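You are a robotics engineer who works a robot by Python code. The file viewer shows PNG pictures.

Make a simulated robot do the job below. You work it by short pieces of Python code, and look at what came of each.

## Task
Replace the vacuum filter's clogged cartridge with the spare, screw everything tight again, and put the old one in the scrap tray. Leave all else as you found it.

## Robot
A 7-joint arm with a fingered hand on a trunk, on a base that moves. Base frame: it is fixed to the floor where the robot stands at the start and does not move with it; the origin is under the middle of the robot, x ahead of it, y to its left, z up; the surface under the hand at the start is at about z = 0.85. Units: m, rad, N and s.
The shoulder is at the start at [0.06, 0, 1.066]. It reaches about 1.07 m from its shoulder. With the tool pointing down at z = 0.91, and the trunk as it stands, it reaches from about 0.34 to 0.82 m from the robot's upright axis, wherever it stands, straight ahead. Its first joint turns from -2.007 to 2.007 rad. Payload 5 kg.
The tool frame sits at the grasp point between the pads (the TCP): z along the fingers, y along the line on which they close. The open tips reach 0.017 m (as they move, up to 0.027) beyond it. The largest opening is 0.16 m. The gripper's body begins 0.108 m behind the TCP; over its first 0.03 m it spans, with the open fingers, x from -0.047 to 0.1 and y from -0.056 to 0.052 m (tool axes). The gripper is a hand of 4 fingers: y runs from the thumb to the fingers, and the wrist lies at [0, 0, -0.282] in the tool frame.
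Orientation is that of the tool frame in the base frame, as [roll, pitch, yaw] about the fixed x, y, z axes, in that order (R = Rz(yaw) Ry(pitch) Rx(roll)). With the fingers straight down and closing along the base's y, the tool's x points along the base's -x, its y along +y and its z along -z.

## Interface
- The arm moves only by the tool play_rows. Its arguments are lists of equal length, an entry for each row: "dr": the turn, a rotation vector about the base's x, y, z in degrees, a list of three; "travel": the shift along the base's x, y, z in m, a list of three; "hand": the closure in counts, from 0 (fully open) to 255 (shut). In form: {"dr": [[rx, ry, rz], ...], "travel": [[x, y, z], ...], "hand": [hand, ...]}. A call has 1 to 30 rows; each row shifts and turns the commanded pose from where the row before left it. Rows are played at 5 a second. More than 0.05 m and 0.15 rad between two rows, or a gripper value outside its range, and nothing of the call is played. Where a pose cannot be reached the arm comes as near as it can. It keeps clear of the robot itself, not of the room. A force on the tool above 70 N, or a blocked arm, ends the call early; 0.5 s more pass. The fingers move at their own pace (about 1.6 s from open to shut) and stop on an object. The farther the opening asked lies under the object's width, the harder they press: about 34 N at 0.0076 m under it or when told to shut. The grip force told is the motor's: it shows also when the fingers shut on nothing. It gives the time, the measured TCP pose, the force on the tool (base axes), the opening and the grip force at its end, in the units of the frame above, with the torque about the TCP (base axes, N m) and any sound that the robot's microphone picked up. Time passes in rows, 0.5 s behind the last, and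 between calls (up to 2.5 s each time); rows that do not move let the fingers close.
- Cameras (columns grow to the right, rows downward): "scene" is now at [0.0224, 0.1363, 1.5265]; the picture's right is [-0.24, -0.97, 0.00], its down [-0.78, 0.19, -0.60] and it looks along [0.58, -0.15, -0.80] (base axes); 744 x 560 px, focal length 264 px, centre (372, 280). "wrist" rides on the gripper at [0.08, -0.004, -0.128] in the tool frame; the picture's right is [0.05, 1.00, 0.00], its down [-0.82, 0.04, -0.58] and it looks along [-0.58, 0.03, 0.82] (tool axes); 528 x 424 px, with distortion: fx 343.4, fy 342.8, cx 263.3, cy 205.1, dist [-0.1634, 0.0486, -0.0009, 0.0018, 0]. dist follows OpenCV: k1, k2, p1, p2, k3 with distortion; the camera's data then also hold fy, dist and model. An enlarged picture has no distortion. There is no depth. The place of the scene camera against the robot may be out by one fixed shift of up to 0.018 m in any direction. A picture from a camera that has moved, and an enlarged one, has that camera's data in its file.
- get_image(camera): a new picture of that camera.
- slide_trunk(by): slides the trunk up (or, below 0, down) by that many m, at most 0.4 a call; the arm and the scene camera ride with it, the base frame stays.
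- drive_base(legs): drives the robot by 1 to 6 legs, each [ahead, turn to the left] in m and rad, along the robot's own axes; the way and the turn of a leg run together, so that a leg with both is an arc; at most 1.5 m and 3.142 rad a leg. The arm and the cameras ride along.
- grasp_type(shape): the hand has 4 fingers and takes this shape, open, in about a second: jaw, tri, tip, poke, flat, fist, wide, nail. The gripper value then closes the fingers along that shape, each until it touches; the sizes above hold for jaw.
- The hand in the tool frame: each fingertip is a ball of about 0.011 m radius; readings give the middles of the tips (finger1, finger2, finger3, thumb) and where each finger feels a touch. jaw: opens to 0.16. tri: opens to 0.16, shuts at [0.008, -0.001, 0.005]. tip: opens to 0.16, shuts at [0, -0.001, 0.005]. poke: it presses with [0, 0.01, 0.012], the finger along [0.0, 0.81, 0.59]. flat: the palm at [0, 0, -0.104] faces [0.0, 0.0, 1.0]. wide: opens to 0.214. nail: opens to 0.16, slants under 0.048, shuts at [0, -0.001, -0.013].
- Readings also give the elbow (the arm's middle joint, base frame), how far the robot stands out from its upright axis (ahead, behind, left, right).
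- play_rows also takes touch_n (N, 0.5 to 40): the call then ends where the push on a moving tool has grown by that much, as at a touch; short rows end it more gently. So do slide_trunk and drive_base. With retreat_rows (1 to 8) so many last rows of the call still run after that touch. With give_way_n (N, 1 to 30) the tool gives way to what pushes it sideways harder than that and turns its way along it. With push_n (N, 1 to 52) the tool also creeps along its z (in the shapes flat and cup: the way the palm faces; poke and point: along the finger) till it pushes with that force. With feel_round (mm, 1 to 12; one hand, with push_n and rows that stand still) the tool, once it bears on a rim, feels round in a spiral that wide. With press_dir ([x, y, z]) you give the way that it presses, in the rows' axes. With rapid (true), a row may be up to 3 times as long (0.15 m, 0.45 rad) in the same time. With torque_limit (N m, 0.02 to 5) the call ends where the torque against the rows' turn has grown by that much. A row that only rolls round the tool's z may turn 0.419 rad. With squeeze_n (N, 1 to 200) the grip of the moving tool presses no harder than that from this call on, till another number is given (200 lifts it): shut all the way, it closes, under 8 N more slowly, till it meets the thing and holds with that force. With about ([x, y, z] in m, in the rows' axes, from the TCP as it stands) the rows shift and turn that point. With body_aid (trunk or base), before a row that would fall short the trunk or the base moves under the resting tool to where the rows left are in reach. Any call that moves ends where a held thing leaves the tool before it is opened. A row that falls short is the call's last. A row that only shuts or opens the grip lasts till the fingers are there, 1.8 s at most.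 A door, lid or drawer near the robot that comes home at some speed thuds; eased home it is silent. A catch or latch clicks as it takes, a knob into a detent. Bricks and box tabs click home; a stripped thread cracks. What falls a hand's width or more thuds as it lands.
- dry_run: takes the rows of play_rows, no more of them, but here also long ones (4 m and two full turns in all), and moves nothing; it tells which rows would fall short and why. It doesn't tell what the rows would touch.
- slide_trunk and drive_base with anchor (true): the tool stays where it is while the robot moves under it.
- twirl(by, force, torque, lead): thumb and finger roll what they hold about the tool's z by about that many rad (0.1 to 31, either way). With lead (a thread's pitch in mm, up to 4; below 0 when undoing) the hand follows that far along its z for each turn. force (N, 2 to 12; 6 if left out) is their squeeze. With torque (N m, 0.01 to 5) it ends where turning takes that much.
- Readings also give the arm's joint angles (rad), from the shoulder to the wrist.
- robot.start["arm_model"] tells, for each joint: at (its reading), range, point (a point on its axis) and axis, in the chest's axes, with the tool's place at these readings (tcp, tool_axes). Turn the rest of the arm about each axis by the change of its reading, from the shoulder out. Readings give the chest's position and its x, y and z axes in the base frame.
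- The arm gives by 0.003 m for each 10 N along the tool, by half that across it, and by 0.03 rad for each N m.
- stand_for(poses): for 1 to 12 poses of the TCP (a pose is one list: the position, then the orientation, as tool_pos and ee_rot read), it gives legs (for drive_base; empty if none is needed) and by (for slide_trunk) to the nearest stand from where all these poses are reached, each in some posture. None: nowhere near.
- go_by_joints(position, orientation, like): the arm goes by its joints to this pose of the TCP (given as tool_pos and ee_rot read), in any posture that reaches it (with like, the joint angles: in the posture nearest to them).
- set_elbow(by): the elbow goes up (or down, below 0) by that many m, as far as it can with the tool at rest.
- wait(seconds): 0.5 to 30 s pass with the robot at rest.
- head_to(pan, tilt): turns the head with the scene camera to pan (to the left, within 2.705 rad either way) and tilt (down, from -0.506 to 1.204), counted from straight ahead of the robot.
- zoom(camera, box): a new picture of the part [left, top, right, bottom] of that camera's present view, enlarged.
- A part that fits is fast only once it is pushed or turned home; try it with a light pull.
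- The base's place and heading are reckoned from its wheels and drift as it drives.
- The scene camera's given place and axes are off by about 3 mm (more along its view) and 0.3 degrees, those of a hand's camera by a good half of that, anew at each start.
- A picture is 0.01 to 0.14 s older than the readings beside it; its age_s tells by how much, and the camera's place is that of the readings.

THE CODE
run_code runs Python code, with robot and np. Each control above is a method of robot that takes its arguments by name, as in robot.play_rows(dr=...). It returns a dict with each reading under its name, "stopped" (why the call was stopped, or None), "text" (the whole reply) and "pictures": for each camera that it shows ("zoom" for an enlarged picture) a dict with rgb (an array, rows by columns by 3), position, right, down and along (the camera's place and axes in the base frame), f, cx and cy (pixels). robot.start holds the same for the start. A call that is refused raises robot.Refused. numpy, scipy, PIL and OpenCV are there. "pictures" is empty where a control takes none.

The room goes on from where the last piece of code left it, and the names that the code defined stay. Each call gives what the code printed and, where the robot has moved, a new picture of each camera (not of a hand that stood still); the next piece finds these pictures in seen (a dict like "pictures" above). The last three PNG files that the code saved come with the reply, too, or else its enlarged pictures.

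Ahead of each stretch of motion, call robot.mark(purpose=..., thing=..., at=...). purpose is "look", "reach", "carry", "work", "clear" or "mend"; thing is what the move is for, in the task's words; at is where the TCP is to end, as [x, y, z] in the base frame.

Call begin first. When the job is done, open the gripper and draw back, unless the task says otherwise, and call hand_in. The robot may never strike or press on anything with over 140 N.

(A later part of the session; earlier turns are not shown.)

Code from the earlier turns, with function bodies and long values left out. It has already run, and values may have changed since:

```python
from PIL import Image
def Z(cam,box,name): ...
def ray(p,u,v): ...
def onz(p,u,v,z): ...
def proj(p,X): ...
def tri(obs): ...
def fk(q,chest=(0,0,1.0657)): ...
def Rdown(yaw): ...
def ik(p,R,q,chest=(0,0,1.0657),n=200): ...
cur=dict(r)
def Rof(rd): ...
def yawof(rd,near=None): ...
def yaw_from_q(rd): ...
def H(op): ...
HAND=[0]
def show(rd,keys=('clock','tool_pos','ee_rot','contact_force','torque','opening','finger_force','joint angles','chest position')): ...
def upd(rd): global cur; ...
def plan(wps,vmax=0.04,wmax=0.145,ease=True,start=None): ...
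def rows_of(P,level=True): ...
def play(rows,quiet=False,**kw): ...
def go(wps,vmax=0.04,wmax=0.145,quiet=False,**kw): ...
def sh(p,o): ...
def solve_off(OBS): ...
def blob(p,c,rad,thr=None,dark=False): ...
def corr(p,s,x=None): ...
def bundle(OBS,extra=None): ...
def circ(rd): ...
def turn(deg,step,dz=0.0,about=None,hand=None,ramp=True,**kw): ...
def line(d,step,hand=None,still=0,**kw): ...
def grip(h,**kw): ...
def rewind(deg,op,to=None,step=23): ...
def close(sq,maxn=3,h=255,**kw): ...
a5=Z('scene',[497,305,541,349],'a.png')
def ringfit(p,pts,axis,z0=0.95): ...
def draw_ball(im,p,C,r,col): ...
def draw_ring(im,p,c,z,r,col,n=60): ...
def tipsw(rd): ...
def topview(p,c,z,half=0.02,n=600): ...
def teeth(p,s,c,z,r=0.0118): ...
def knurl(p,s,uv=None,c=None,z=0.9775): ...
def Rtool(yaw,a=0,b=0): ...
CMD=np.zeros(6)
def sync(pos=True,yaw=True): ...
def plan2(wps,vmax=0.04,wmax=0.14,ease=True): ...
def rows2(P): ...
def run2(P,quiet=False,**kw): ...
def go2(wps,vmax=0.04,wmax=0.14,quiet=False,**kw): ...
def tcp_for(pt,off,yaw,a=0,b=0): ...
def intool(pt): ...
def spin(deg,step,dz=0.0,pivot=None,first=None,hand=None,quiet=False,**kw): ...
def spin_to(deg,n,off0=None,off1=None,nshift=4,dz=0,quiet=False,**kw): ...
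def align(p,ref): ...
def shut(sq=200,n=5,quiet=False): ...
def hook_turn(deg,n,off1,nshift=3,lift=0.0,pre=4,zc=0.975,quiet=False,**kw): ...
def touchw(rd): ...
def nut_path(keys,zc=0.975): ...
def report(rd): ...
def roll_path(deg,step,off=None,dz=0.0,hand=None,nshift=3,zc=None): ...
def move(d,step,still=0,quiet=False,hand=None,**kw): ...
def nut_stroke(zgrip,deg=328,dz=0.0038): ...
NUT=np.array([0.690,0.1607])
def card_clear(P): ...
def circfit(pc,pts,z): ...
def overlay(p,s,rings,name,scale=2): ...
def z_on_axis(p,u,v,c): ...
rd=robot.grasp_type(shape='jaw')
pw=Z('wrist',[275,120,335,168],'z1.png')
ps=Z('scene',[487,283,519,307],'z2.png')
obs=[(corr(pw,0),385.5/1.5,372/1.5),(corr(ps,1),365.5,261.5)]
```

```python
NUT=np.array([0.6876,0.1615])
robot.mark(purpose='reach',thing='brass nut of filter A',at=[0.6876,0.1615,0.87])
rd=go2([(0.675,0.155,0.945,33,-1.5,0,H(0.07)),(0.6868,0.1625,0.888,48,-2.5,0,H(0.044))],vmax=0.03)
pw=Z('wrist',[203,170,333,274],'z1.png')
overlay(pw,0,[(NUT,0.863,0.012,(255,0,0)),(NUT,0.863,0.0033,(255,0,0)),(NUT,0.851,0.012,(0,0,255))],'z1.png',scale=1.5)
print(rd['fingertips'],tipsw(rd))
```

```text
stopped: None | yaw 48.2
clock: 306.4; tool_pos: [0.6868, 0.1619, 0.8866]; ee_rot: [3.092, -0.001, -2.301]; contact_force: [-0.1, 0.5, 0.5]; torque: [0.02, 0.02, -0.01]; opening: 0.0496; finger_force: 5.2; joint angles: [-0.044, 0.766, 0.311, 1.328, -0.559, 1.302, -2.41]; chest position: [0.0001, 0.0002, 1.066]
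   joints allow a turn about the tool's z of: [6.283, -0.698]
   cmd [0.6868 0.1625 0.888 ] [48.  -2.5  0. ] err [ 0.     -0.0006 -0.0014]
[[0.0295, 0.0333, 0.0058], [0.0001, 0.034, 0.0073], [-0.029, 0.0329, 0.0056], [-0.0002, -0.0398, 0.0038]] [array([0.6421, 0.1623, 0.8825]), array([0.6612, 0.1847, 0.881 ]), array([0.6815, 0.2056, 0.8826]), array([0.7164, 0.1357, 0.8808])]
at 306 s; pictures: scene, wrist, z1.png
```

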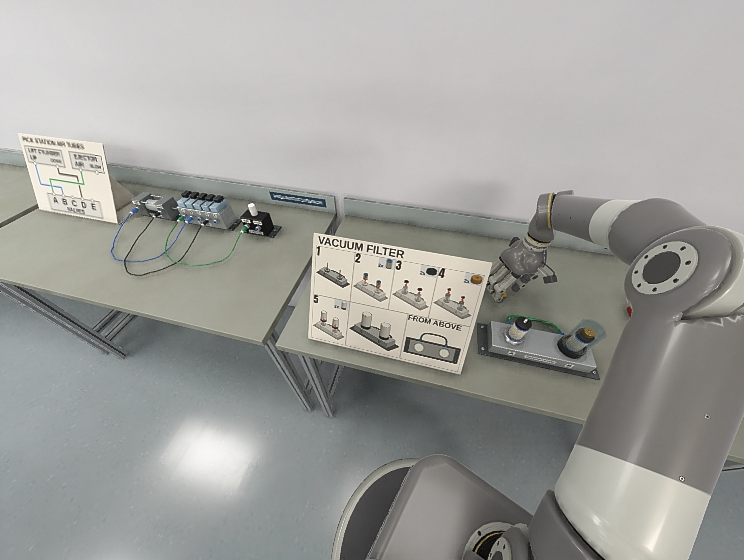

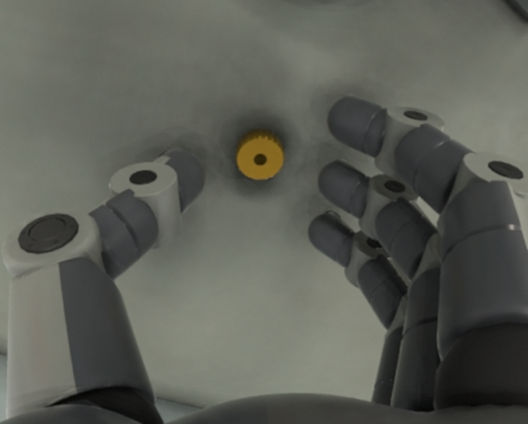

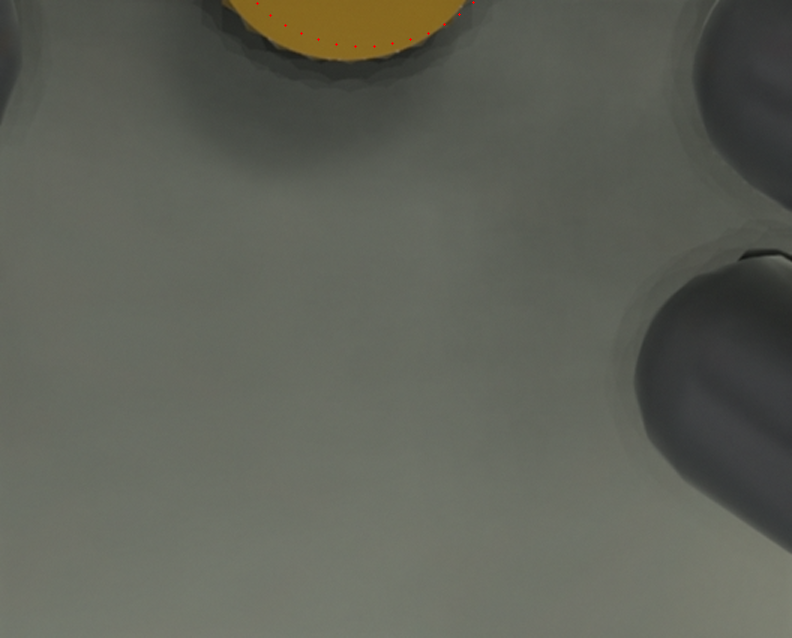

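```python
pw=Z('wrist',[210,115,310,195],'z1.png')
overlay(pw,0,[(NUT,0.863,0.012,(255,0,0)),(NUT,0.863,0.0033,(255,0,0)),(NUT,0.851,0.012,(0,0,255))],'z1.png',scale=1.5)
print(intool(np.r_[NUT,0.863]))
```

```text
[-0.0003 -0.002   0.0235]
at 306 s; pictures: z1.png
```

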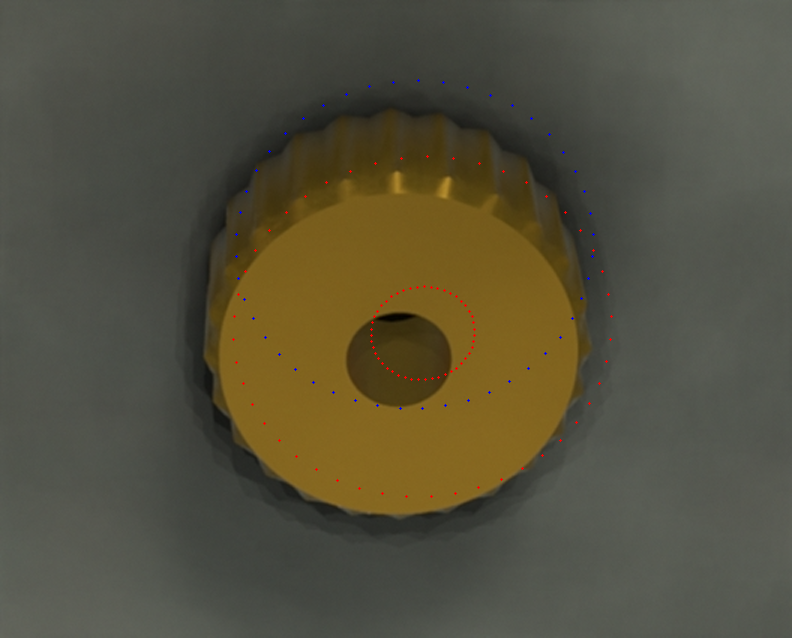

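```python
o3=(corr(pw,0),399/1.5,359.5/1.5)
for z in (0.861,0.862,0.863,0.864):
    X=onz(*o3,z);print(z,X,intool(X))
print(tri(obs+[o3]))
```

```text
0.861 [0.6905 0.1629 0.861 ] [-0.0032 -0.0034  0.0255]
0.862 [0.6902 0.1624 0.862 ] [-0.0027 -0.0034  0.0245]
0.863 [0.6899 0.162  0.863 ] [-0.0022 -0.0034  0.0235]
0.864 [0.6896 0.1616 0.864 ] [-0.0017 -0.0035  0.0225]
(array([0.6889, 0.1617, 0.8625]), [0.0012827949382926292, 0.00022824863866066446, 0.0011881218131682238])
at 306 s; pictures: none, as the robot has not moved
```

```python
NUT=np.array([0.6895,0.1619])
t=tcp_for(np.r_[NUT,0.863],[0,-0.001,0.007],48,-2.5);print(t)
d=t-np.array(cur['tool_pos'])
rd=move([d[0],d[1],-0.011],0.005,hand=H(0.036),quiet=True);show(rd)
rd=move([0,0,-0.010],0.002,touch_n=2.0)
print(intool(np.r_[NUT,0.863]),tipsw(rd))
pw=Z('wrist',[200,130,340,242],'z1.png')
```

```text
[0.689  0.1624 0.87  ]
stopped: None | yaw 48.0
clock: 307.5; tool_pos: [0.6882, 0.1625, 0.8745]; ee_rot: [3.094, 0.0, -2.304]; contact_force: [0.3, 0.1, -0.3]; torque: [-0.02, 0.0, -0.02]; opening: 0.0346; finger_force: 0.0; joint angles: [-0.044, 0.785, 0.309, 1.328, -0.557, 1.279, -2.4]; chest position: [0.0001, 0.0001, 1.066]
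   joints allow a turn about the tool's z of: [6.283, -0.698]
stopped: stopped in row 5: the force on the tool changed by as much as was asked; the commanded pose now lies on the row's line, as far along as the tool got | yaw 48.0
clock: 308.9; tool_pos: [0.6879, 0.164, 0.8701]; ee_rot: [3.094, 0.0, -2.304]; contact_force: [-0.3, 0.2, 0.8]; torque: [0.0, -0.01, -0.01]; opening: 0.0358; finger_force: 0.1; joint angles: [-0.045, 0.791, 0.309, 1.332, -0.557, 1.271, -2.395]; chest position: [0.0002, 0.0001, 1.0659]
   touch: [-, -, -, [-0.0005, -0.0349, 0.0196]] / joints allow a turn about the tool's z of: [6.283, -0.698] / stopped in row 5: the force on the tool changed by as much as was asked; the commanded pose now lies on the row's line, as far along as the tool got
   cmd [0.689  0.163  0.8701] [48.  -2.5  0. ] err [-0.0011  0.001  -0.    ]
[ 0.0005 -0.0029  0.007 ] [array([0.6467, 0.1611, 0.8654]), array([0.666 , 0.1829, 0.8651]), array([0.6873, 0.2045, 0.8641]), array([0.711 , 0.1429, 0.8646])]
at 309 s; pictures: scene, wrist, z1.png
```

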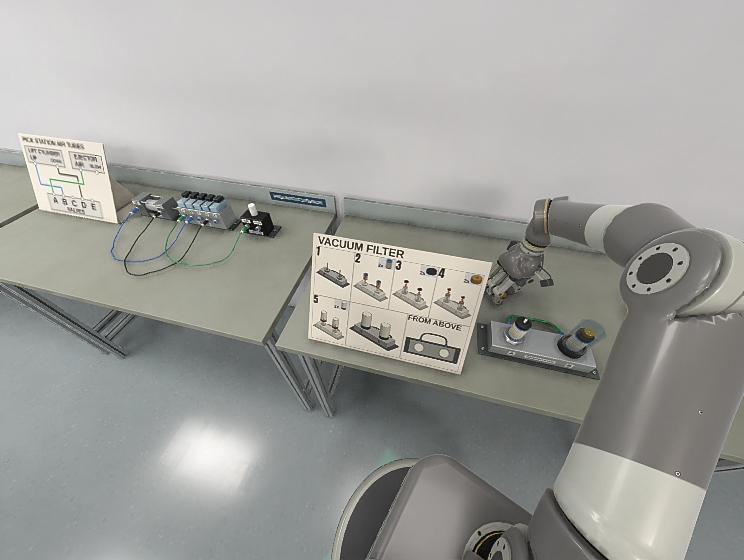

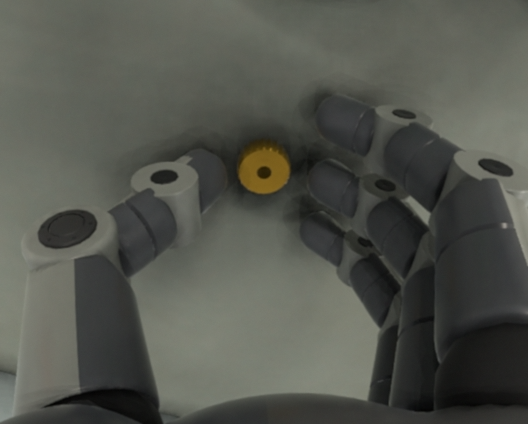

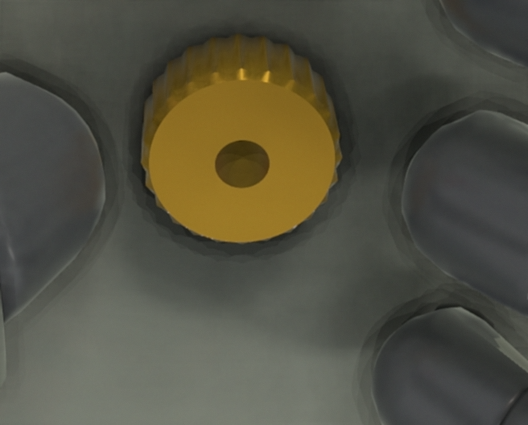

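```python
rd=shut(12,n=4)
print(tipsw(rd))
pw=Z('wrist',[200,130,340,242],'z1.png')
```

```text
stopped: None | yaw 48.0
clock: 310.8; tool_pos: [0.6874, 0.1624, 0.8712]; ee_rot: [3.094, 0.0, -2.304]; contact_force: [0.5, -0.6, 1.3]; torque: [0.03, 0.02, 0.0]; opening: 0.0114; finger_force: 12.6; joint angles: [-0.044, 0.789, 0.309, 1.333, -0.555, 1.269, -2.395]; chest position: [0.0002, 0.0, 1.066]
   mean force: [0.24, -0.1, 0.39] / touch: [-, [0.0, 0.0148, 0.0103], -, [0.0004, -0.0079, 0.0056]] / joints allow a turn about the tool's z of: [6.283, -0.698]
[[0.0305, 0.0069, 0.0055], [-0.0001, 0.0229, 0.0073], [-0.0295, 0.0037, 0.0039], [-0.0005, -0.018, 0.0028]]
[array([0.6617, 0.1445, 0.866 ]), array([0.6702, 0.178 , 0.865 ]), array([0.7043, 0.1869, 0.8675]), array([0.701 , 0.1508, 0.8675])]
at 311 s; pictures: scene, wrist, z1.png
```

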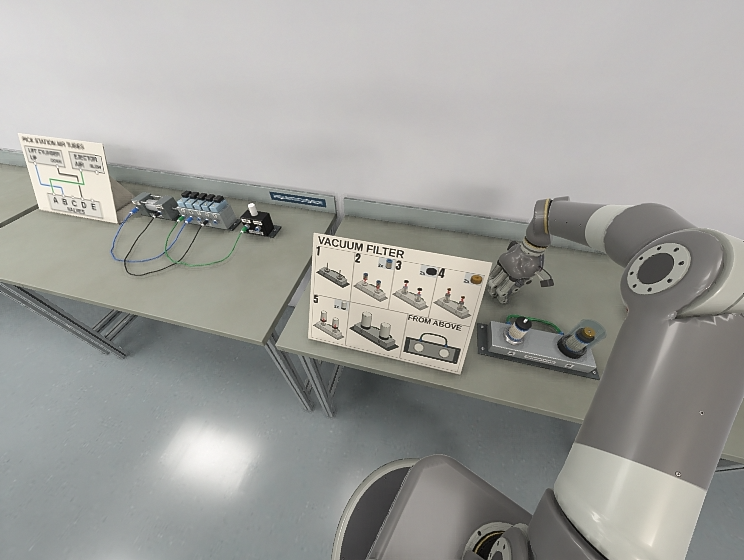

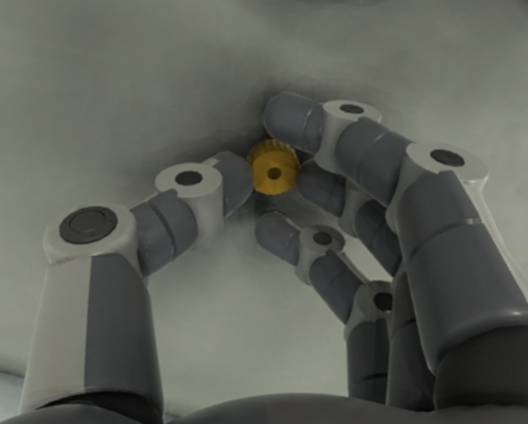

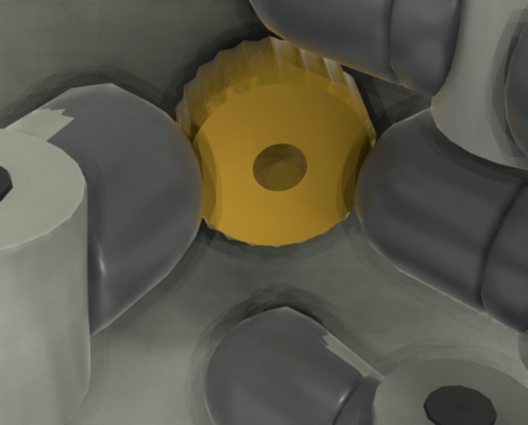

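```python
robot.mark(purpose='carry',thing='brass nut of filter A',at=[0.5262,0.0988,0.99])
rd=move([0,0,0.024],0.006)
print(rd['fingertips'])
pw=Z('wrist',[200,130,340,242],'z1.png')
ps=Z('scene',[487,277,519,301],'z2.png')
```

```text
stopped: None | yaw 48.0
clock: 312.1; tool_pos: [0.6887, 0.1628, 0.8951]; ee_rot: [3.094, 0.0, -2.304]; contact_force: [-0.4, -0.1, 0.4]; torque: [-0.04, 0.03, -0.02]; opening: 0.0043; finger_force: 12.2; joint angles: [-0.044, 0.763, 0.312, 1.312, -0.565, 1.326, -2.419]; chest position: [0.0002, 0.0001, 1.066]
   touch: [-, [-0.0013, 0.0167, 0.0177], -, [0.0004, -0.0025, 0.0068]] / joints allow a turn about the tool's z of: [6.283, -0.698]
   cmd [0.689  0.163  0.8941] [48.  -2.5  0. ] err [-0.0003 -0.0002  0.001 ]
[[0.0294, 0.0011, 0.0035], [0.0003, 0.0192, 0.0073], [-0.0303, -0.0009, 0.0032], [-0.0006, -0.0121, 0.0011]]
at 312 s; pictures: scene, wrist, z1.png, z2.png
```

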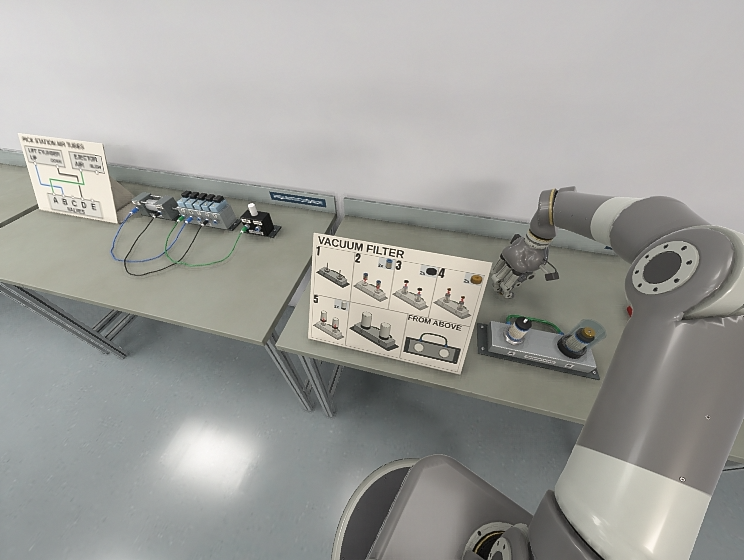

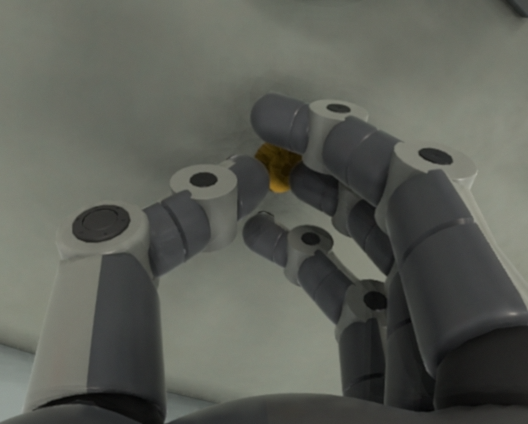

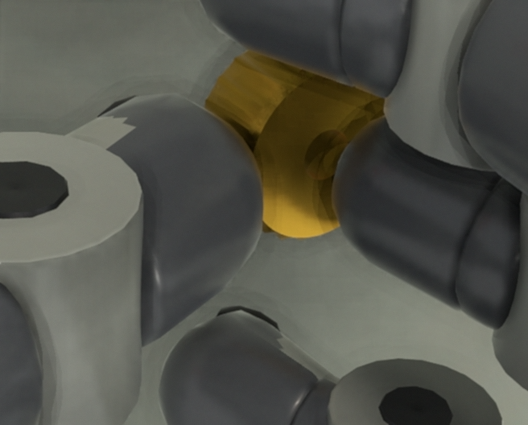

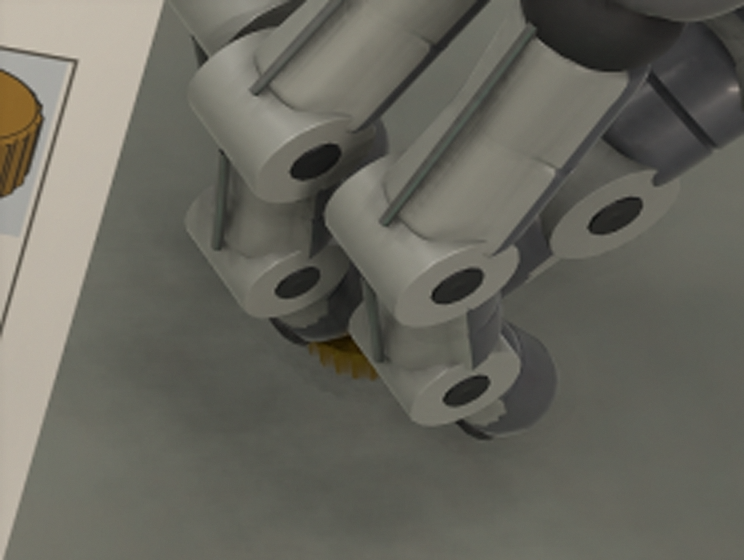

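```python
robot.mark(purpose='mend',thing='brass nut of filter A',at=[0.689,0.163,0.878])
rd=move([0,0,-0.021],0.003,touch_n=1.2)
print(rd['fingertips'])
pw=Z('wrist',[200,130,340,242],'z1.png')
```

```text
stopped: stopped in row 7: the force on the tool changed by as much as was asked; the commanded pose now lies on the row's line, as far along as the tool got | yaw 48.0
clock: 314.2; tool_pos: [0.6893, 0.1626, 0.8771]; ee_rot: [3.093, 0.0, -2.304]; contact_force: [-0.4, 0.4, 1.6]; torque: [-0.01, 0.02, 0.02]; opening: 0.0; finger_force: 12.1; joint angles: [-0.044, 0.784, 0.312, 1.325, -0.56, 1.288, -2.403]; chest position: [0.0002, 0.0001, 1.0659]
   touch: [-, [-0.0013, 0.0178, 0.0187], -, [0.0, -0.0028, 0.0081]] / joints allow a turn about the tool's z of: [6.283, -0.698] / stopped in row 7: the force on the tool changed by as much as was asked; the commanded pose now lies on the row's line, as far along as the tool got
   cmd [0.689  0.163  0.8771] [48.  -2.5  0. ] err [ 0.0003 -0.0004 -0.    ]
[[0.0295, -0.0006, 0.0039], [0.0003, 0.0192, 0.0073], [-0.0297, -0.0028, 0.0034], [-0.0004, -0.0106, 0.0019]]
at 314 s; pictures: scene, wrist, z1.png
```

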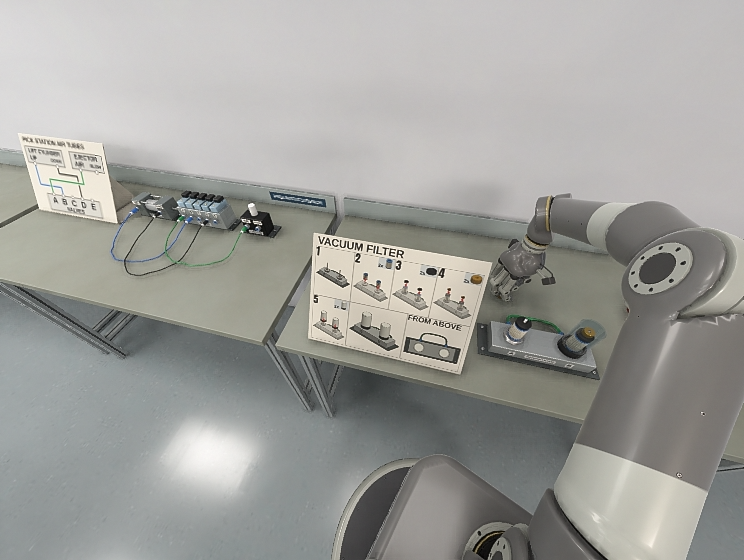

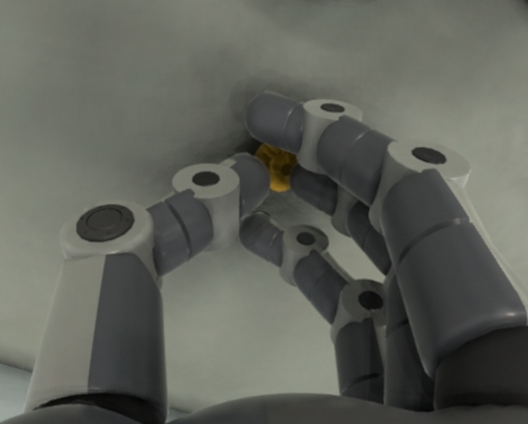

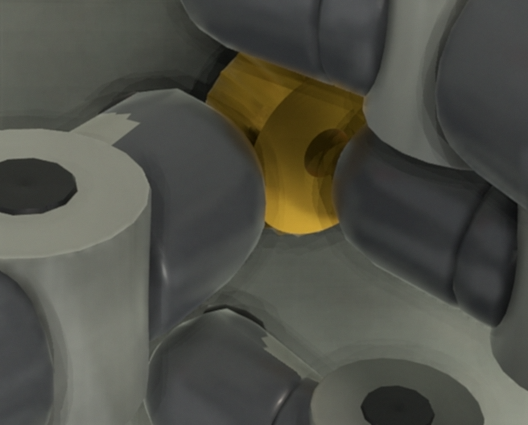

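```python
rd=grip(H(0.045),quiet=True);show(rd)
pw=Z('wrist',[200,130,340,242],'z1.png')
```

```text
stopped: None | yaw 48.0
clock: 315.6; tool_pos: [0.6892, 0.1627, 0.8769]; ee_rot: [3.094, 0.0, -2.304]; contact_force: [0.4, -0.6, -0.1]; torque: [0.0, 0.02, 0.0]; opening: 0.0446; finger_force: 0.1; joint angles: [-0.044, 0.784, 0.312, 1.325, -0.56, 1.288, -2.402]; chest position: [0.0002, 0.0001, 1.066]
   mean force: [0.22, -0.09, 0.39] / joints allow a turn about the tool's z of: [6.283, -0.698]
at 316 s; pictures: scene, wrist, z1.png
```

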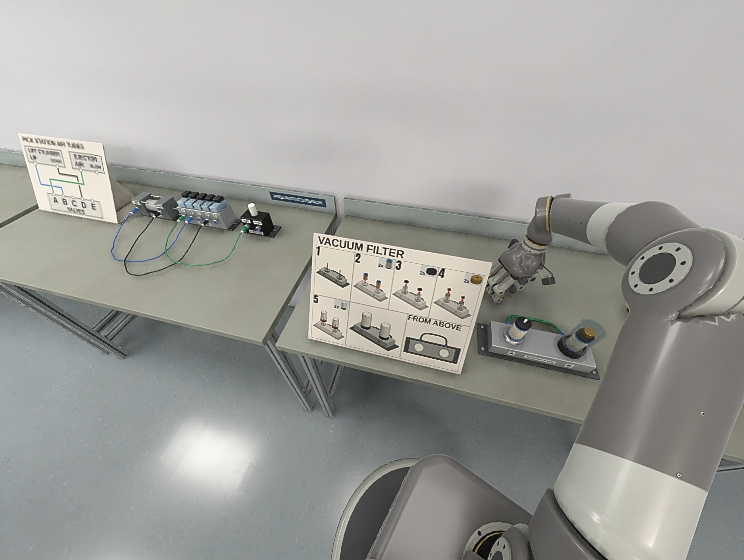

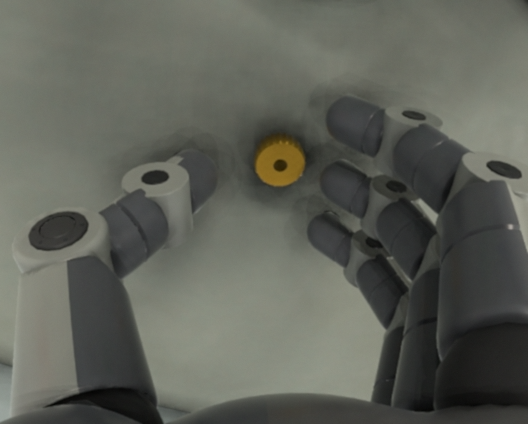

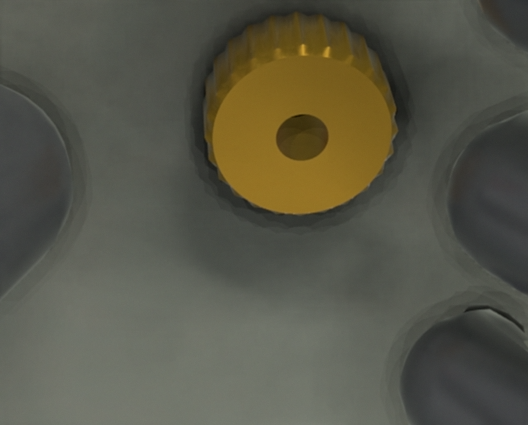

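```python
X=onz(corr(pw,0),302.5,137,0.8625);print(X)
NUT=X[:2].copy()
rd=go2([(0.688,0.164,0.902,36,-2,0,H(0.06)),(NUT[0],NUT[1],0.915,-25,0,0,H(0.11))],vmax=0.03)
rd=robot.grasp_type(shape='nail');upd(rd);HAND[0]=0;show(rd);print(rd['fingertips'])
```

```text
[0.6834 0.1657 0.8625]
stopped: None | yaw -25.0
clock: 318.1; tool_pos: [0.6823, 0.1642, 0.9149]; ee_rot: [-3.141, -0.003, 2.705]; contact_force: [0.0, 0.2, -0.1]; torque: [-0.04, -0.02, -0.04]; opening: 0.1077; finger_force: 0.0; joint angles: [-0.223, 0.686, 0.052, 1.356, -0.398, 1.297, -1.215]; chest position: [-0.0001, 0.0001, 1.066]
   joints allow a turn about the tool's z of: [5.76, -2.094]
   cmd [0.6834 0.1657 0.915 ] [-25.   0.   0.] err [-0.0011 -0.0015 -0.0001]
stopped: None | yaw -25.0
clock: 319.0; tool_pos: [0.6832, 0.1639, 0.9147]; ee_rot: [-3.141, -0.003, 2.705]; contact_force: [-0.7, -0.2, -1.4]; torque: [0.0, 0.01, -0.02]; opening: 0.1599; finger_force: 0.0; joint angles: [-0.223, 0.688, 0.052, 1.356, -0.398, 1.297, -1.215]; chest position: [0.0002, 0.0001, 1.066]
[[0.0294, 0.1211, -0.0125], [0.0002, 0.0908, 0.0066], [-0.0304, 0.1202, -0.0117], [0.0005, -0.0907, 0.0052]]
at 319 s; pictures: scene, wrist
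```

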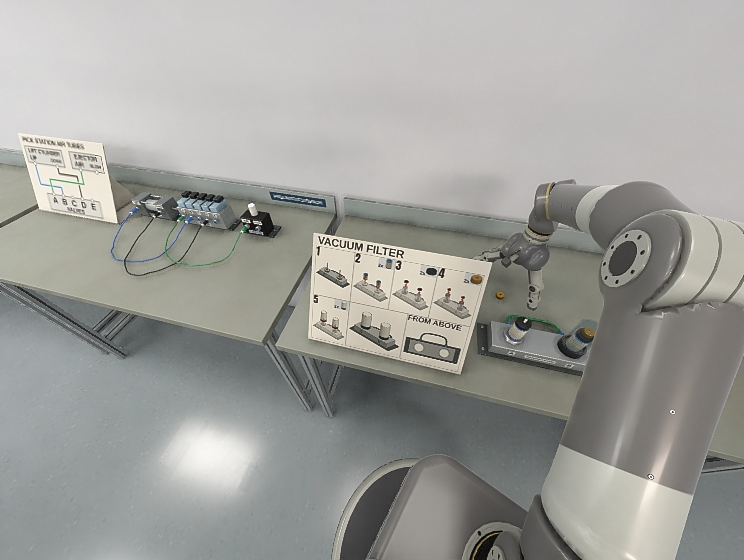

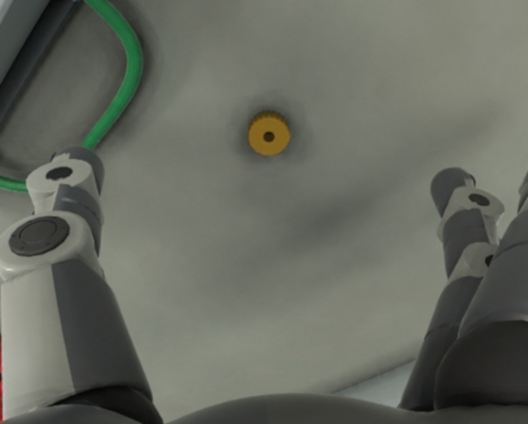

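```python
robot.mark(purpose='reach',thing='brass nut of filter A',at=[NUT[0],NUT[1],0.86])
rd=go2([(NUT[0]+0.0003,NUT[1]+0.002,0.885,-25,0,0,H(0.036))],vmax=0.01)
print(rd['fingertips'],tipsw(rd))
pw=Z('wrist',[200,110,340,222],'z1.png')
```

```text
stopped: None | yaw -25.0
clock: 321.3; tool_pos: [0.6822, 0.1683, 0.8859]; ee_rot: [-3.141, -0.003, 2.705]; contact_force: [-0.2, -0.5, -0.5]; torque: [0.01, 0.02, 0.0]; opening: 0.0543; finger_force: 0.0; joint angles: [-0.227, 0.723, 0.056, 1.375, -0.382, 1.23, -1.183]; chest position: [0.0002, 0.0001, 1.066]
   joints allow a turn about the tool's z of: [5.76, -2.094]
   cmd [0.6837 0.1677 0.885 ] [-25.   0.   0.] err [-0.0015  0.0006  0.0009]
[[0.0298, 0.1239, -0.0135], [0.0, 0.0315, -0.0118], [-0.0292, 0.1246, -0.0155], [0.0003, -0.0469, 0.0024]] [array([0.7076, 0.2932, 0.8994]), array([0.6956, 0.1968, 0.8977]), array([0.7614, 0.2689, 0.9012]), array([0.6621, 0.1259, 0.8835])]
at 321 s; pictures: scene, wrist, z1.png
```

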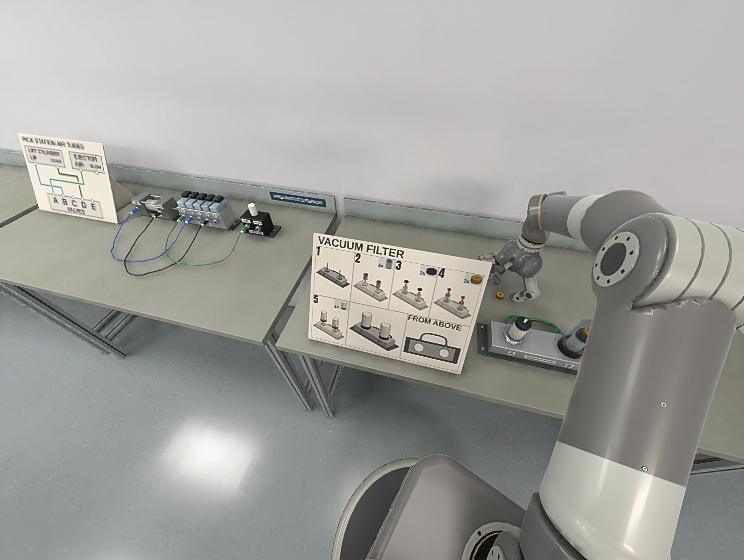

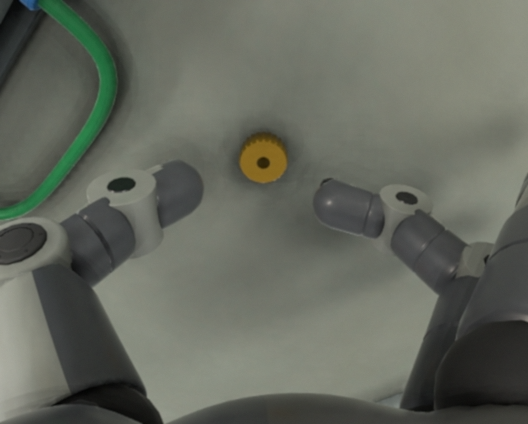

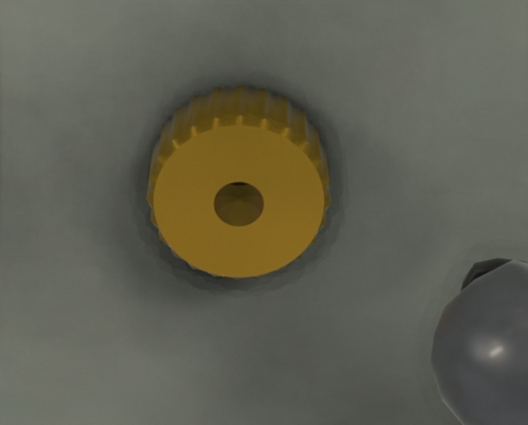

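```python
X=onz(corr(pw,0),238.5,204,0.8625);print(X,intool(X))
r=robot.get_image(camera='wrist');print(r['text'])
```

```text
[0.683  0.1661 0.8625] [-0.0017 -0.0016  0.0234]
taken
at 322 s; pictures: none, as the robot has not moved
```

```python
NUT=X[:2].copy()
rd=move([0.001,-0.0013,-0.018],0.006,touch_n=3,quiet=True);show(rd);print(rd['fingertips'],tipsw(rd),intool(np.r_[NUT,0.8625]))
pw=Z('wrist',[200,120,340,232],'z1.png')
```

```text
stopped: None | yaw -25.0
clock: 323.2; tool_pos: [0.6822, 0.1657, 0.8673]; ee_rot: [-3.141, -0.003, 2.705]; contact_force: [0.6, -0.1, 0.0]; torque: [0.0, 0.01, -0.01]; opening: 0.0367; finger_force: 0.1; joint angles: [-0.223, 0.744, 0.058, 1.389, -0.372, 1.187, -1.169]; chest position: [0.0002, 0.0001, 1.066]
   joints allow a turn about the tool's z of: [5.76, -2.094]
[[0.0301, 0.122, -0.0117], [-0.0004, 0.0294, -0.012], [-0.0292, 0.1246, -0.0155], [0.0004, -0.0318, -0.0143]] [array([0.7065, 0.289 , 0.879 ]), array([0.695 , 0.1922, 0.8793]), array([0.7614, 0.2663, 0.8826]), array([0.6684, 0.137 , 0.8816])] [-0.0005  0.0007  0.0048]
at 323 s; pictures: scene, wrist, z1.png
```

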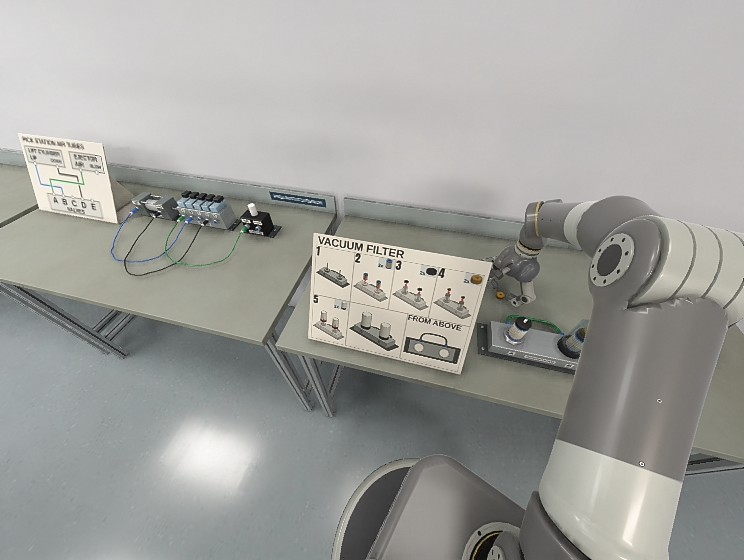

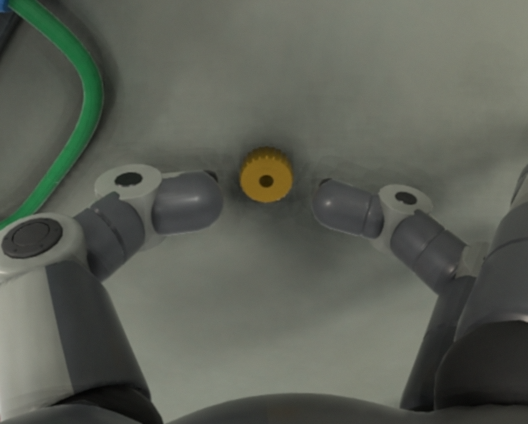

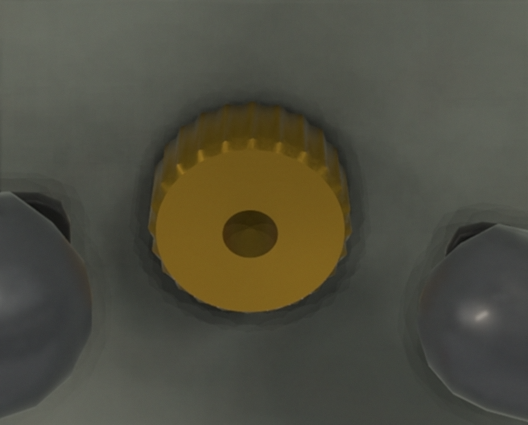

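```python
rd=go2([(CMD[0]+0.001,CMD[1]+0.0015,0.857,-25,-2.5,0,H(0.036))],vmax=0.005,quiet=True);show(rd)
rd=move([0,0,-0.012],0.002,touch_n=2.5);print(rd['fingertips'],tipsw(rd),intool(np.r_[NUT,0.8625]))
pw=Z('wrist',[200,130,340,242],'z1.png')
ps=Z('scene',[487,283,519,307],'z2.png')
```

```text
stopped: None | yaw -25.1
clock: 324.3; tool_pos: [0.6852, 0.1682, 0.8556]; ee_rot: [3.102, -0.002, 2.704]; contact_force: [-0.1, 0.0, 0.1]; torque: [0.01, 0.04, -0.02]; opening: 0.0367; finger_force: 0.0; joint angles: [-0.195, 0.749, 0.079, 1.412, -0.33, 1.122, -1.171]; chest position: [0.0003, 0.0002, 1.066]
   joints allow a turn about the tool's z of: [5.76, -2.094]
stopped: stopped in row 6: the force on the tool changed by as much as was asked; the commanded pose now lies on the row's line, as far along as the tool got | yaw -25.1
clock: 325.9; tool_pos: [0.6844, 0.1671, 0.8495]; ee_rot: [3.102, -0.002, 2.704]; contact_force: [-0.3, 0.4, 2.2]; torque: [-0.02, 0.04, -0.02]; opening: 0.036; finger_force: 0.1; joint angles: [-0.195, 0.754, 0.079, 1.422, -0.326, 1.105, -1.164]; chest position: [0.0001, 0.0001, 1.066]
   touch: [-, -, -, [-0.0006, -0.0305, -0.0021]] / joints allow a turn about the tool's z of: [5.76, -2.094] / stopped in row 6: the force on the tool changed by as much as was asked; the commanded pose now lies on the row's line, as far along as the tool got
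   cmd [0.6857 0.1679 0.8495] [-25.   -2.5   0. ] err [-0.0013 -0.0008 -0.    ]
[[0.0301, 0.122, -0.0117], [-0.0004, 0.0294, -0.012], [-0.0292, 0.1246, -0.0155], [0.0, -0.0299, -0.015]] [array([0.7086, 0.2898, 0.8661]), array([0.697 , 0.1931, 0.8627]), array([0.7634, 0.2669, 0.8699]), array([0.6715, 0.1395, 0.8633])] [ 0.0009 -0.0009 -0.013 ]
at 326 s; pictures: scene, wrist, z1.png, z2.png
```

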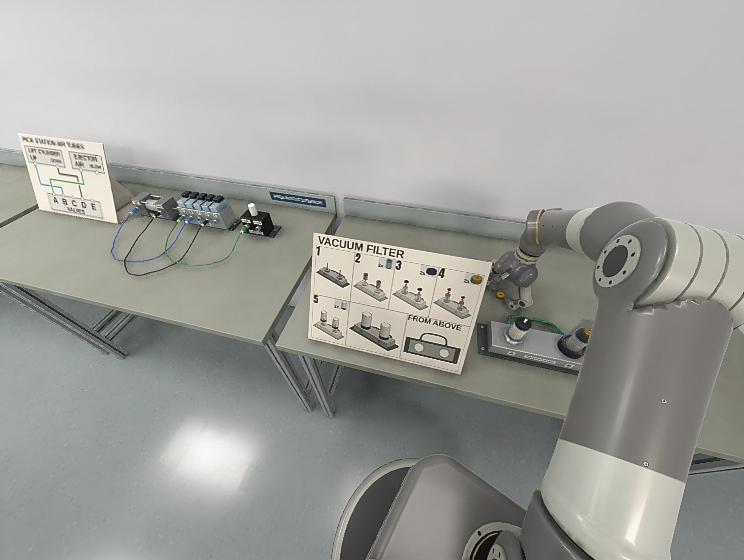

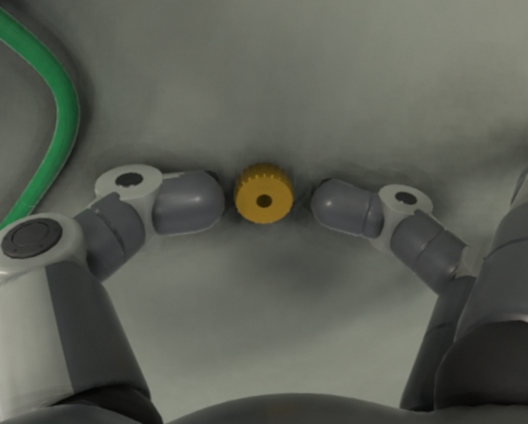

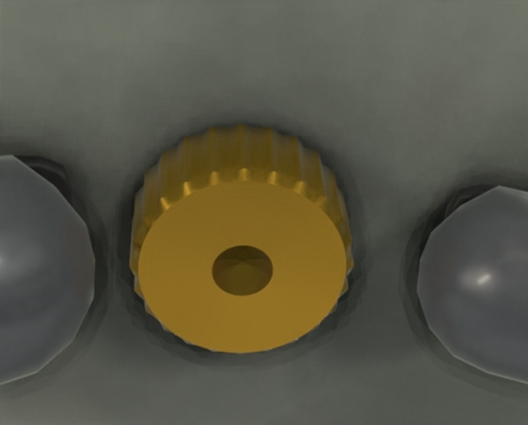

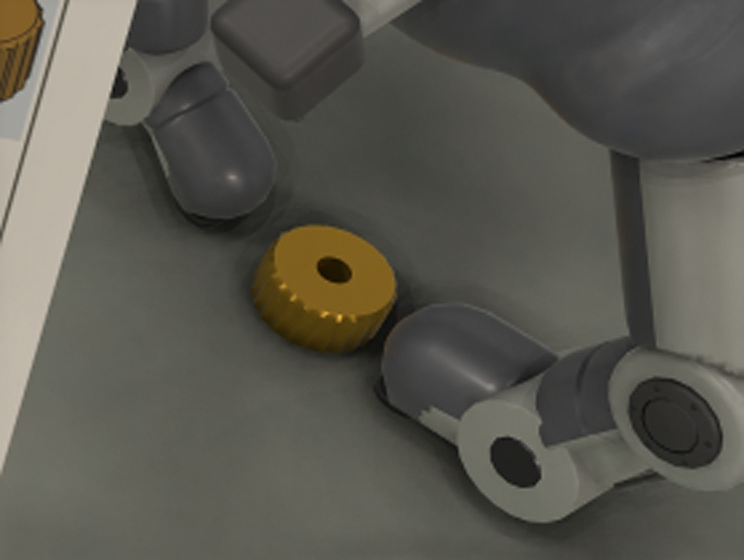

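```python
rd=play(dict(dr=[[0,0,0]]*6,travel=[[0,0,0]]*6,hand=[255]*6),squeeze_n=5,push_n=3)
CMD[2]=rd['tool_pos'][2]
print(rd['fingertips'],tipsw(rd))
pw=Z('wrist',[200,130,340,242],'z1.png')
ps=Z('scene',[487,283,519,307],'z2.png')
```

```text
stopped: None | yaw -25.0
clock: 328.4; tool_pos: [0.6857, 0.1687, 0.8511]; ee_rot: [3.082, -0.001, 2.706]; contact_force: [1.6, 2.0, 3.2]; torque: [0.41, -0.21, -0.01]; opening: 0.0194; finger_force: 5.2; joint angles: [-0.183, 0.745, 0.089, 1.435, -0.309, 1.084, -1.169]; chest position: [0.0, 0.0002, 1.066]
   mean force: [0.23, 0.9, 3.05] / touch: [[0.0299, 0.1066, 0.0069], [0.0003, 0.0103, -0.0126], [-0.0294, 0.1069, 0.0071], [0.001, -0.014, -0.0132]] / joints allow a turn about the tool's z of: [5.76, -2.094]
[[0.0304, 0.107, -0.0021], [-0.0004, 0.0182, -0.0122], [-0.0298, 0.1077, -0.0022], [0.0005, -0.0253, -0.0132]] [array([0.7032, 0.2782, 0.8596]), array([0.6934, 0.1843, 0.8644]), array([0.758 , 0.2535, 0.8597]), array([0.6743, 0.1453, 0.8628])]
at 328 s; pictures: scene, wrist, z1.png, z2.png
```

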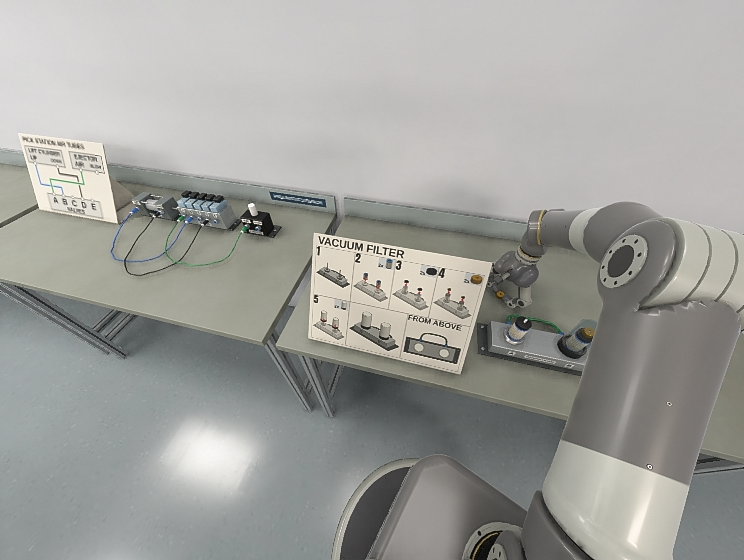

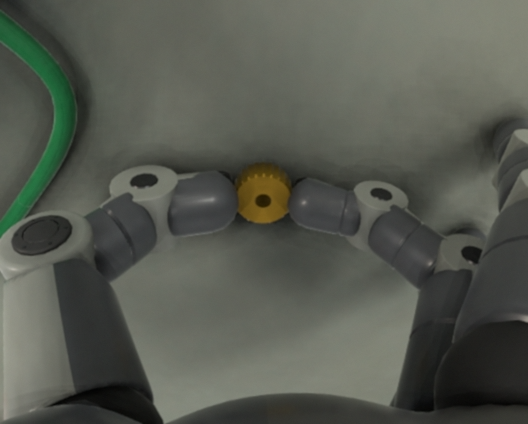

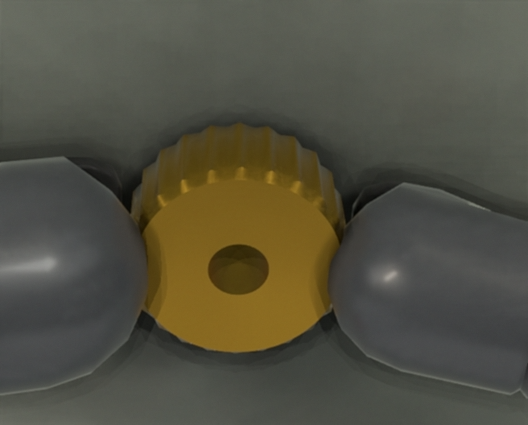

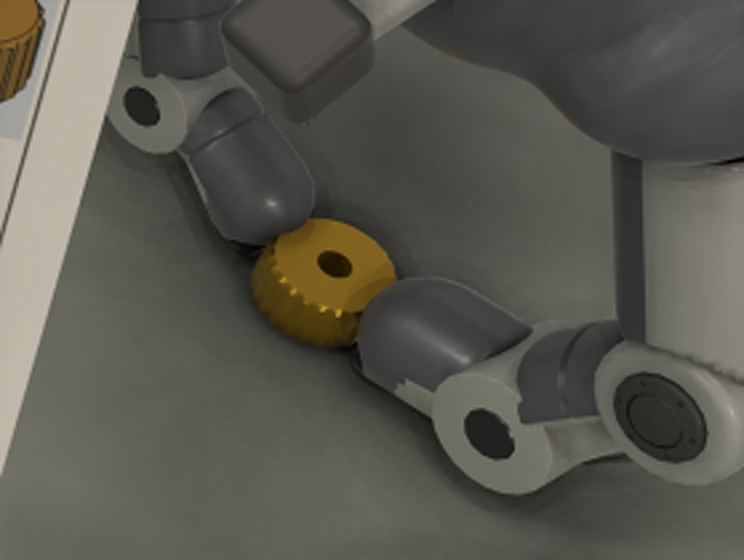

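```python
robot.mark(purpose='carry',thing='brass nut of filter A',at=[0.5262,0.0988,0.97])
rd=move([0,0,0.024],0.008)
print(rd['fingertips'])
pw=Z('wrist',[200,130,340,242],'z1.png')
ps=Z('scene',[490,277,522,301],'z2.png')
```

```text
stopped: None | yaw -25.0
clock: 329.6; tool_pos: [0.6826, 0.1686, 0.8733]; ee_rot: [3.101, -0.002, 2.706]; contact_force: [-0.6, -0.2, -1.6]; torque: [0.01, -0.01, 0.01]; opening: 0.0194; finger_force: 5.4; joint angles: [-0.195, 0.721, 0.08, 1.414, -0.339, 1.152, -1.18]; chest position: [0.0002, 0.0001, 1.0659]
   touch: [-, [-0.0002, 0.01, -0.0114], -, [0.001, -0.0141, -0.0137]] / joints allow a turn about the tool's z of: [5.76, -2.094]
   cmd [0.6857 0.1679 0.8751] [-25.   -2.5   0. ] err [-0.0031  0.0007 -0.0018]
[[0.0303, 0.1003, 0.0017], [-0.0004, 0.0182, -0.0122], [-0.0303, 0.0998, 0.002], [0.0005, -0.0253, -0.0132]]
at 330 s; pictures: scene, wrist, z1.png, z2.png
```

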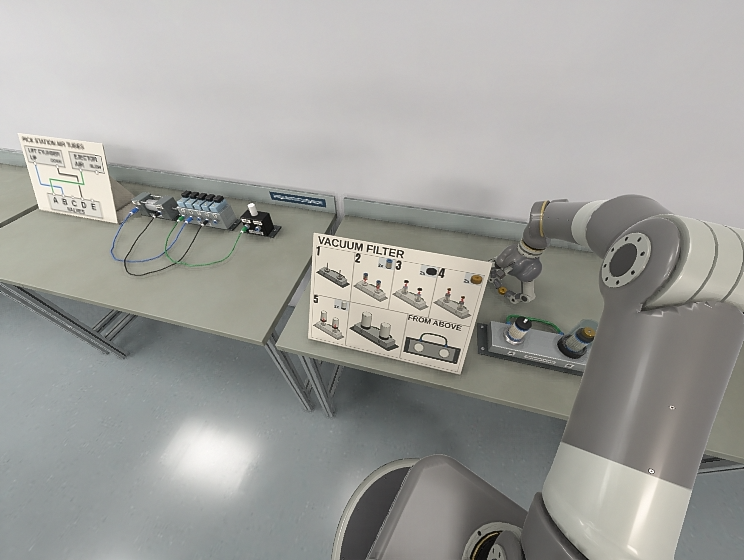

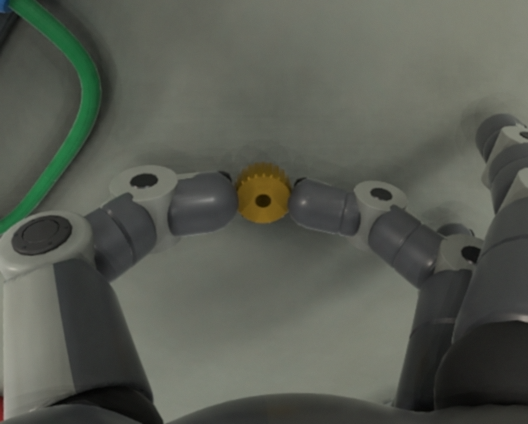

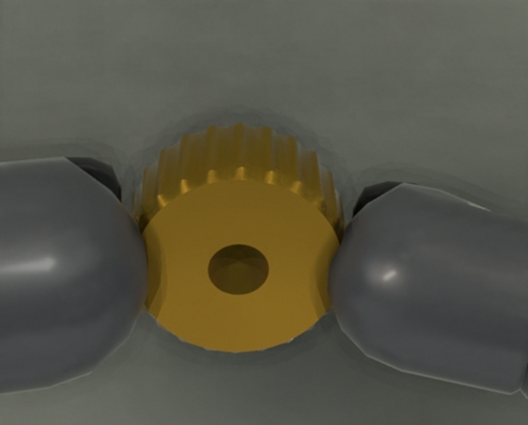

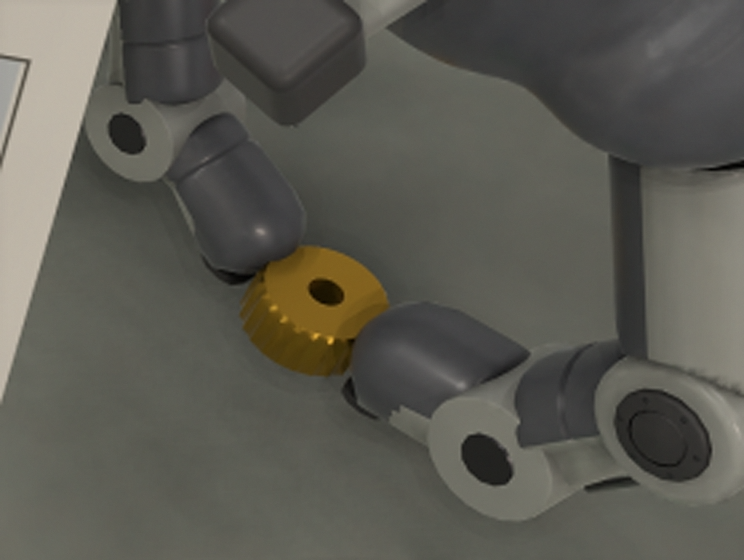

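```python
pcw,pcs=corr(pw,0),corr(ps,1)
Xh,e=tri([(pcw,238.3,269.3),(pcs,326,292.3)]);print(Xh,e,intool(Xh))
for z in (0.8845,0.8855,0.8865,0.8875):
    X=onz(pcw,238.3,269.3,z);print(z,intool(X),intool(onz(pcs,326,292.3,z)))
X=onz(pcw,238.3,269.3,0.8858)
overlay(pw,0,[(X,0.8858,0.0113,(255,0,0)),(X,0.8858,0.0034,(255,0,0)),(X,0.8738,0.012,(0,0,255))],'z1.png',scale=2)
X=onz(pcs,326,292.3,0.8858)
overlay(ps,1,[(X,0.8858,0.0113,(255,0,0)),(X,0.8858,0.0034,(255,0,0)),(X,0.8738,0.012,(0,0,255))],'z2.png',scale=2)
```

```text
[0.6837 0.1663 0.8853] [0.00025618716503920816, 0.00025618716503927755] [-0.0019 -0.0012 -0.0121]
0.8845 [-0.0027 -0.0013 -0.0113] [-0.0024 -0.0008 -0.0112]
0.8855 [-0.002  -0.0013 -0.0123] [-0.0014 -0.0011 -0.0123]
0.8865 [-0.0013 -0.0013 -0.0133] [-0.0005 -0.0014 -0.0133]
0.8875 [-0.0006 -0.0014 -0.0143] [ 0.0005 -0.0018 -0.0143]
at 330 s; pictures: z1.png, z2.png
```

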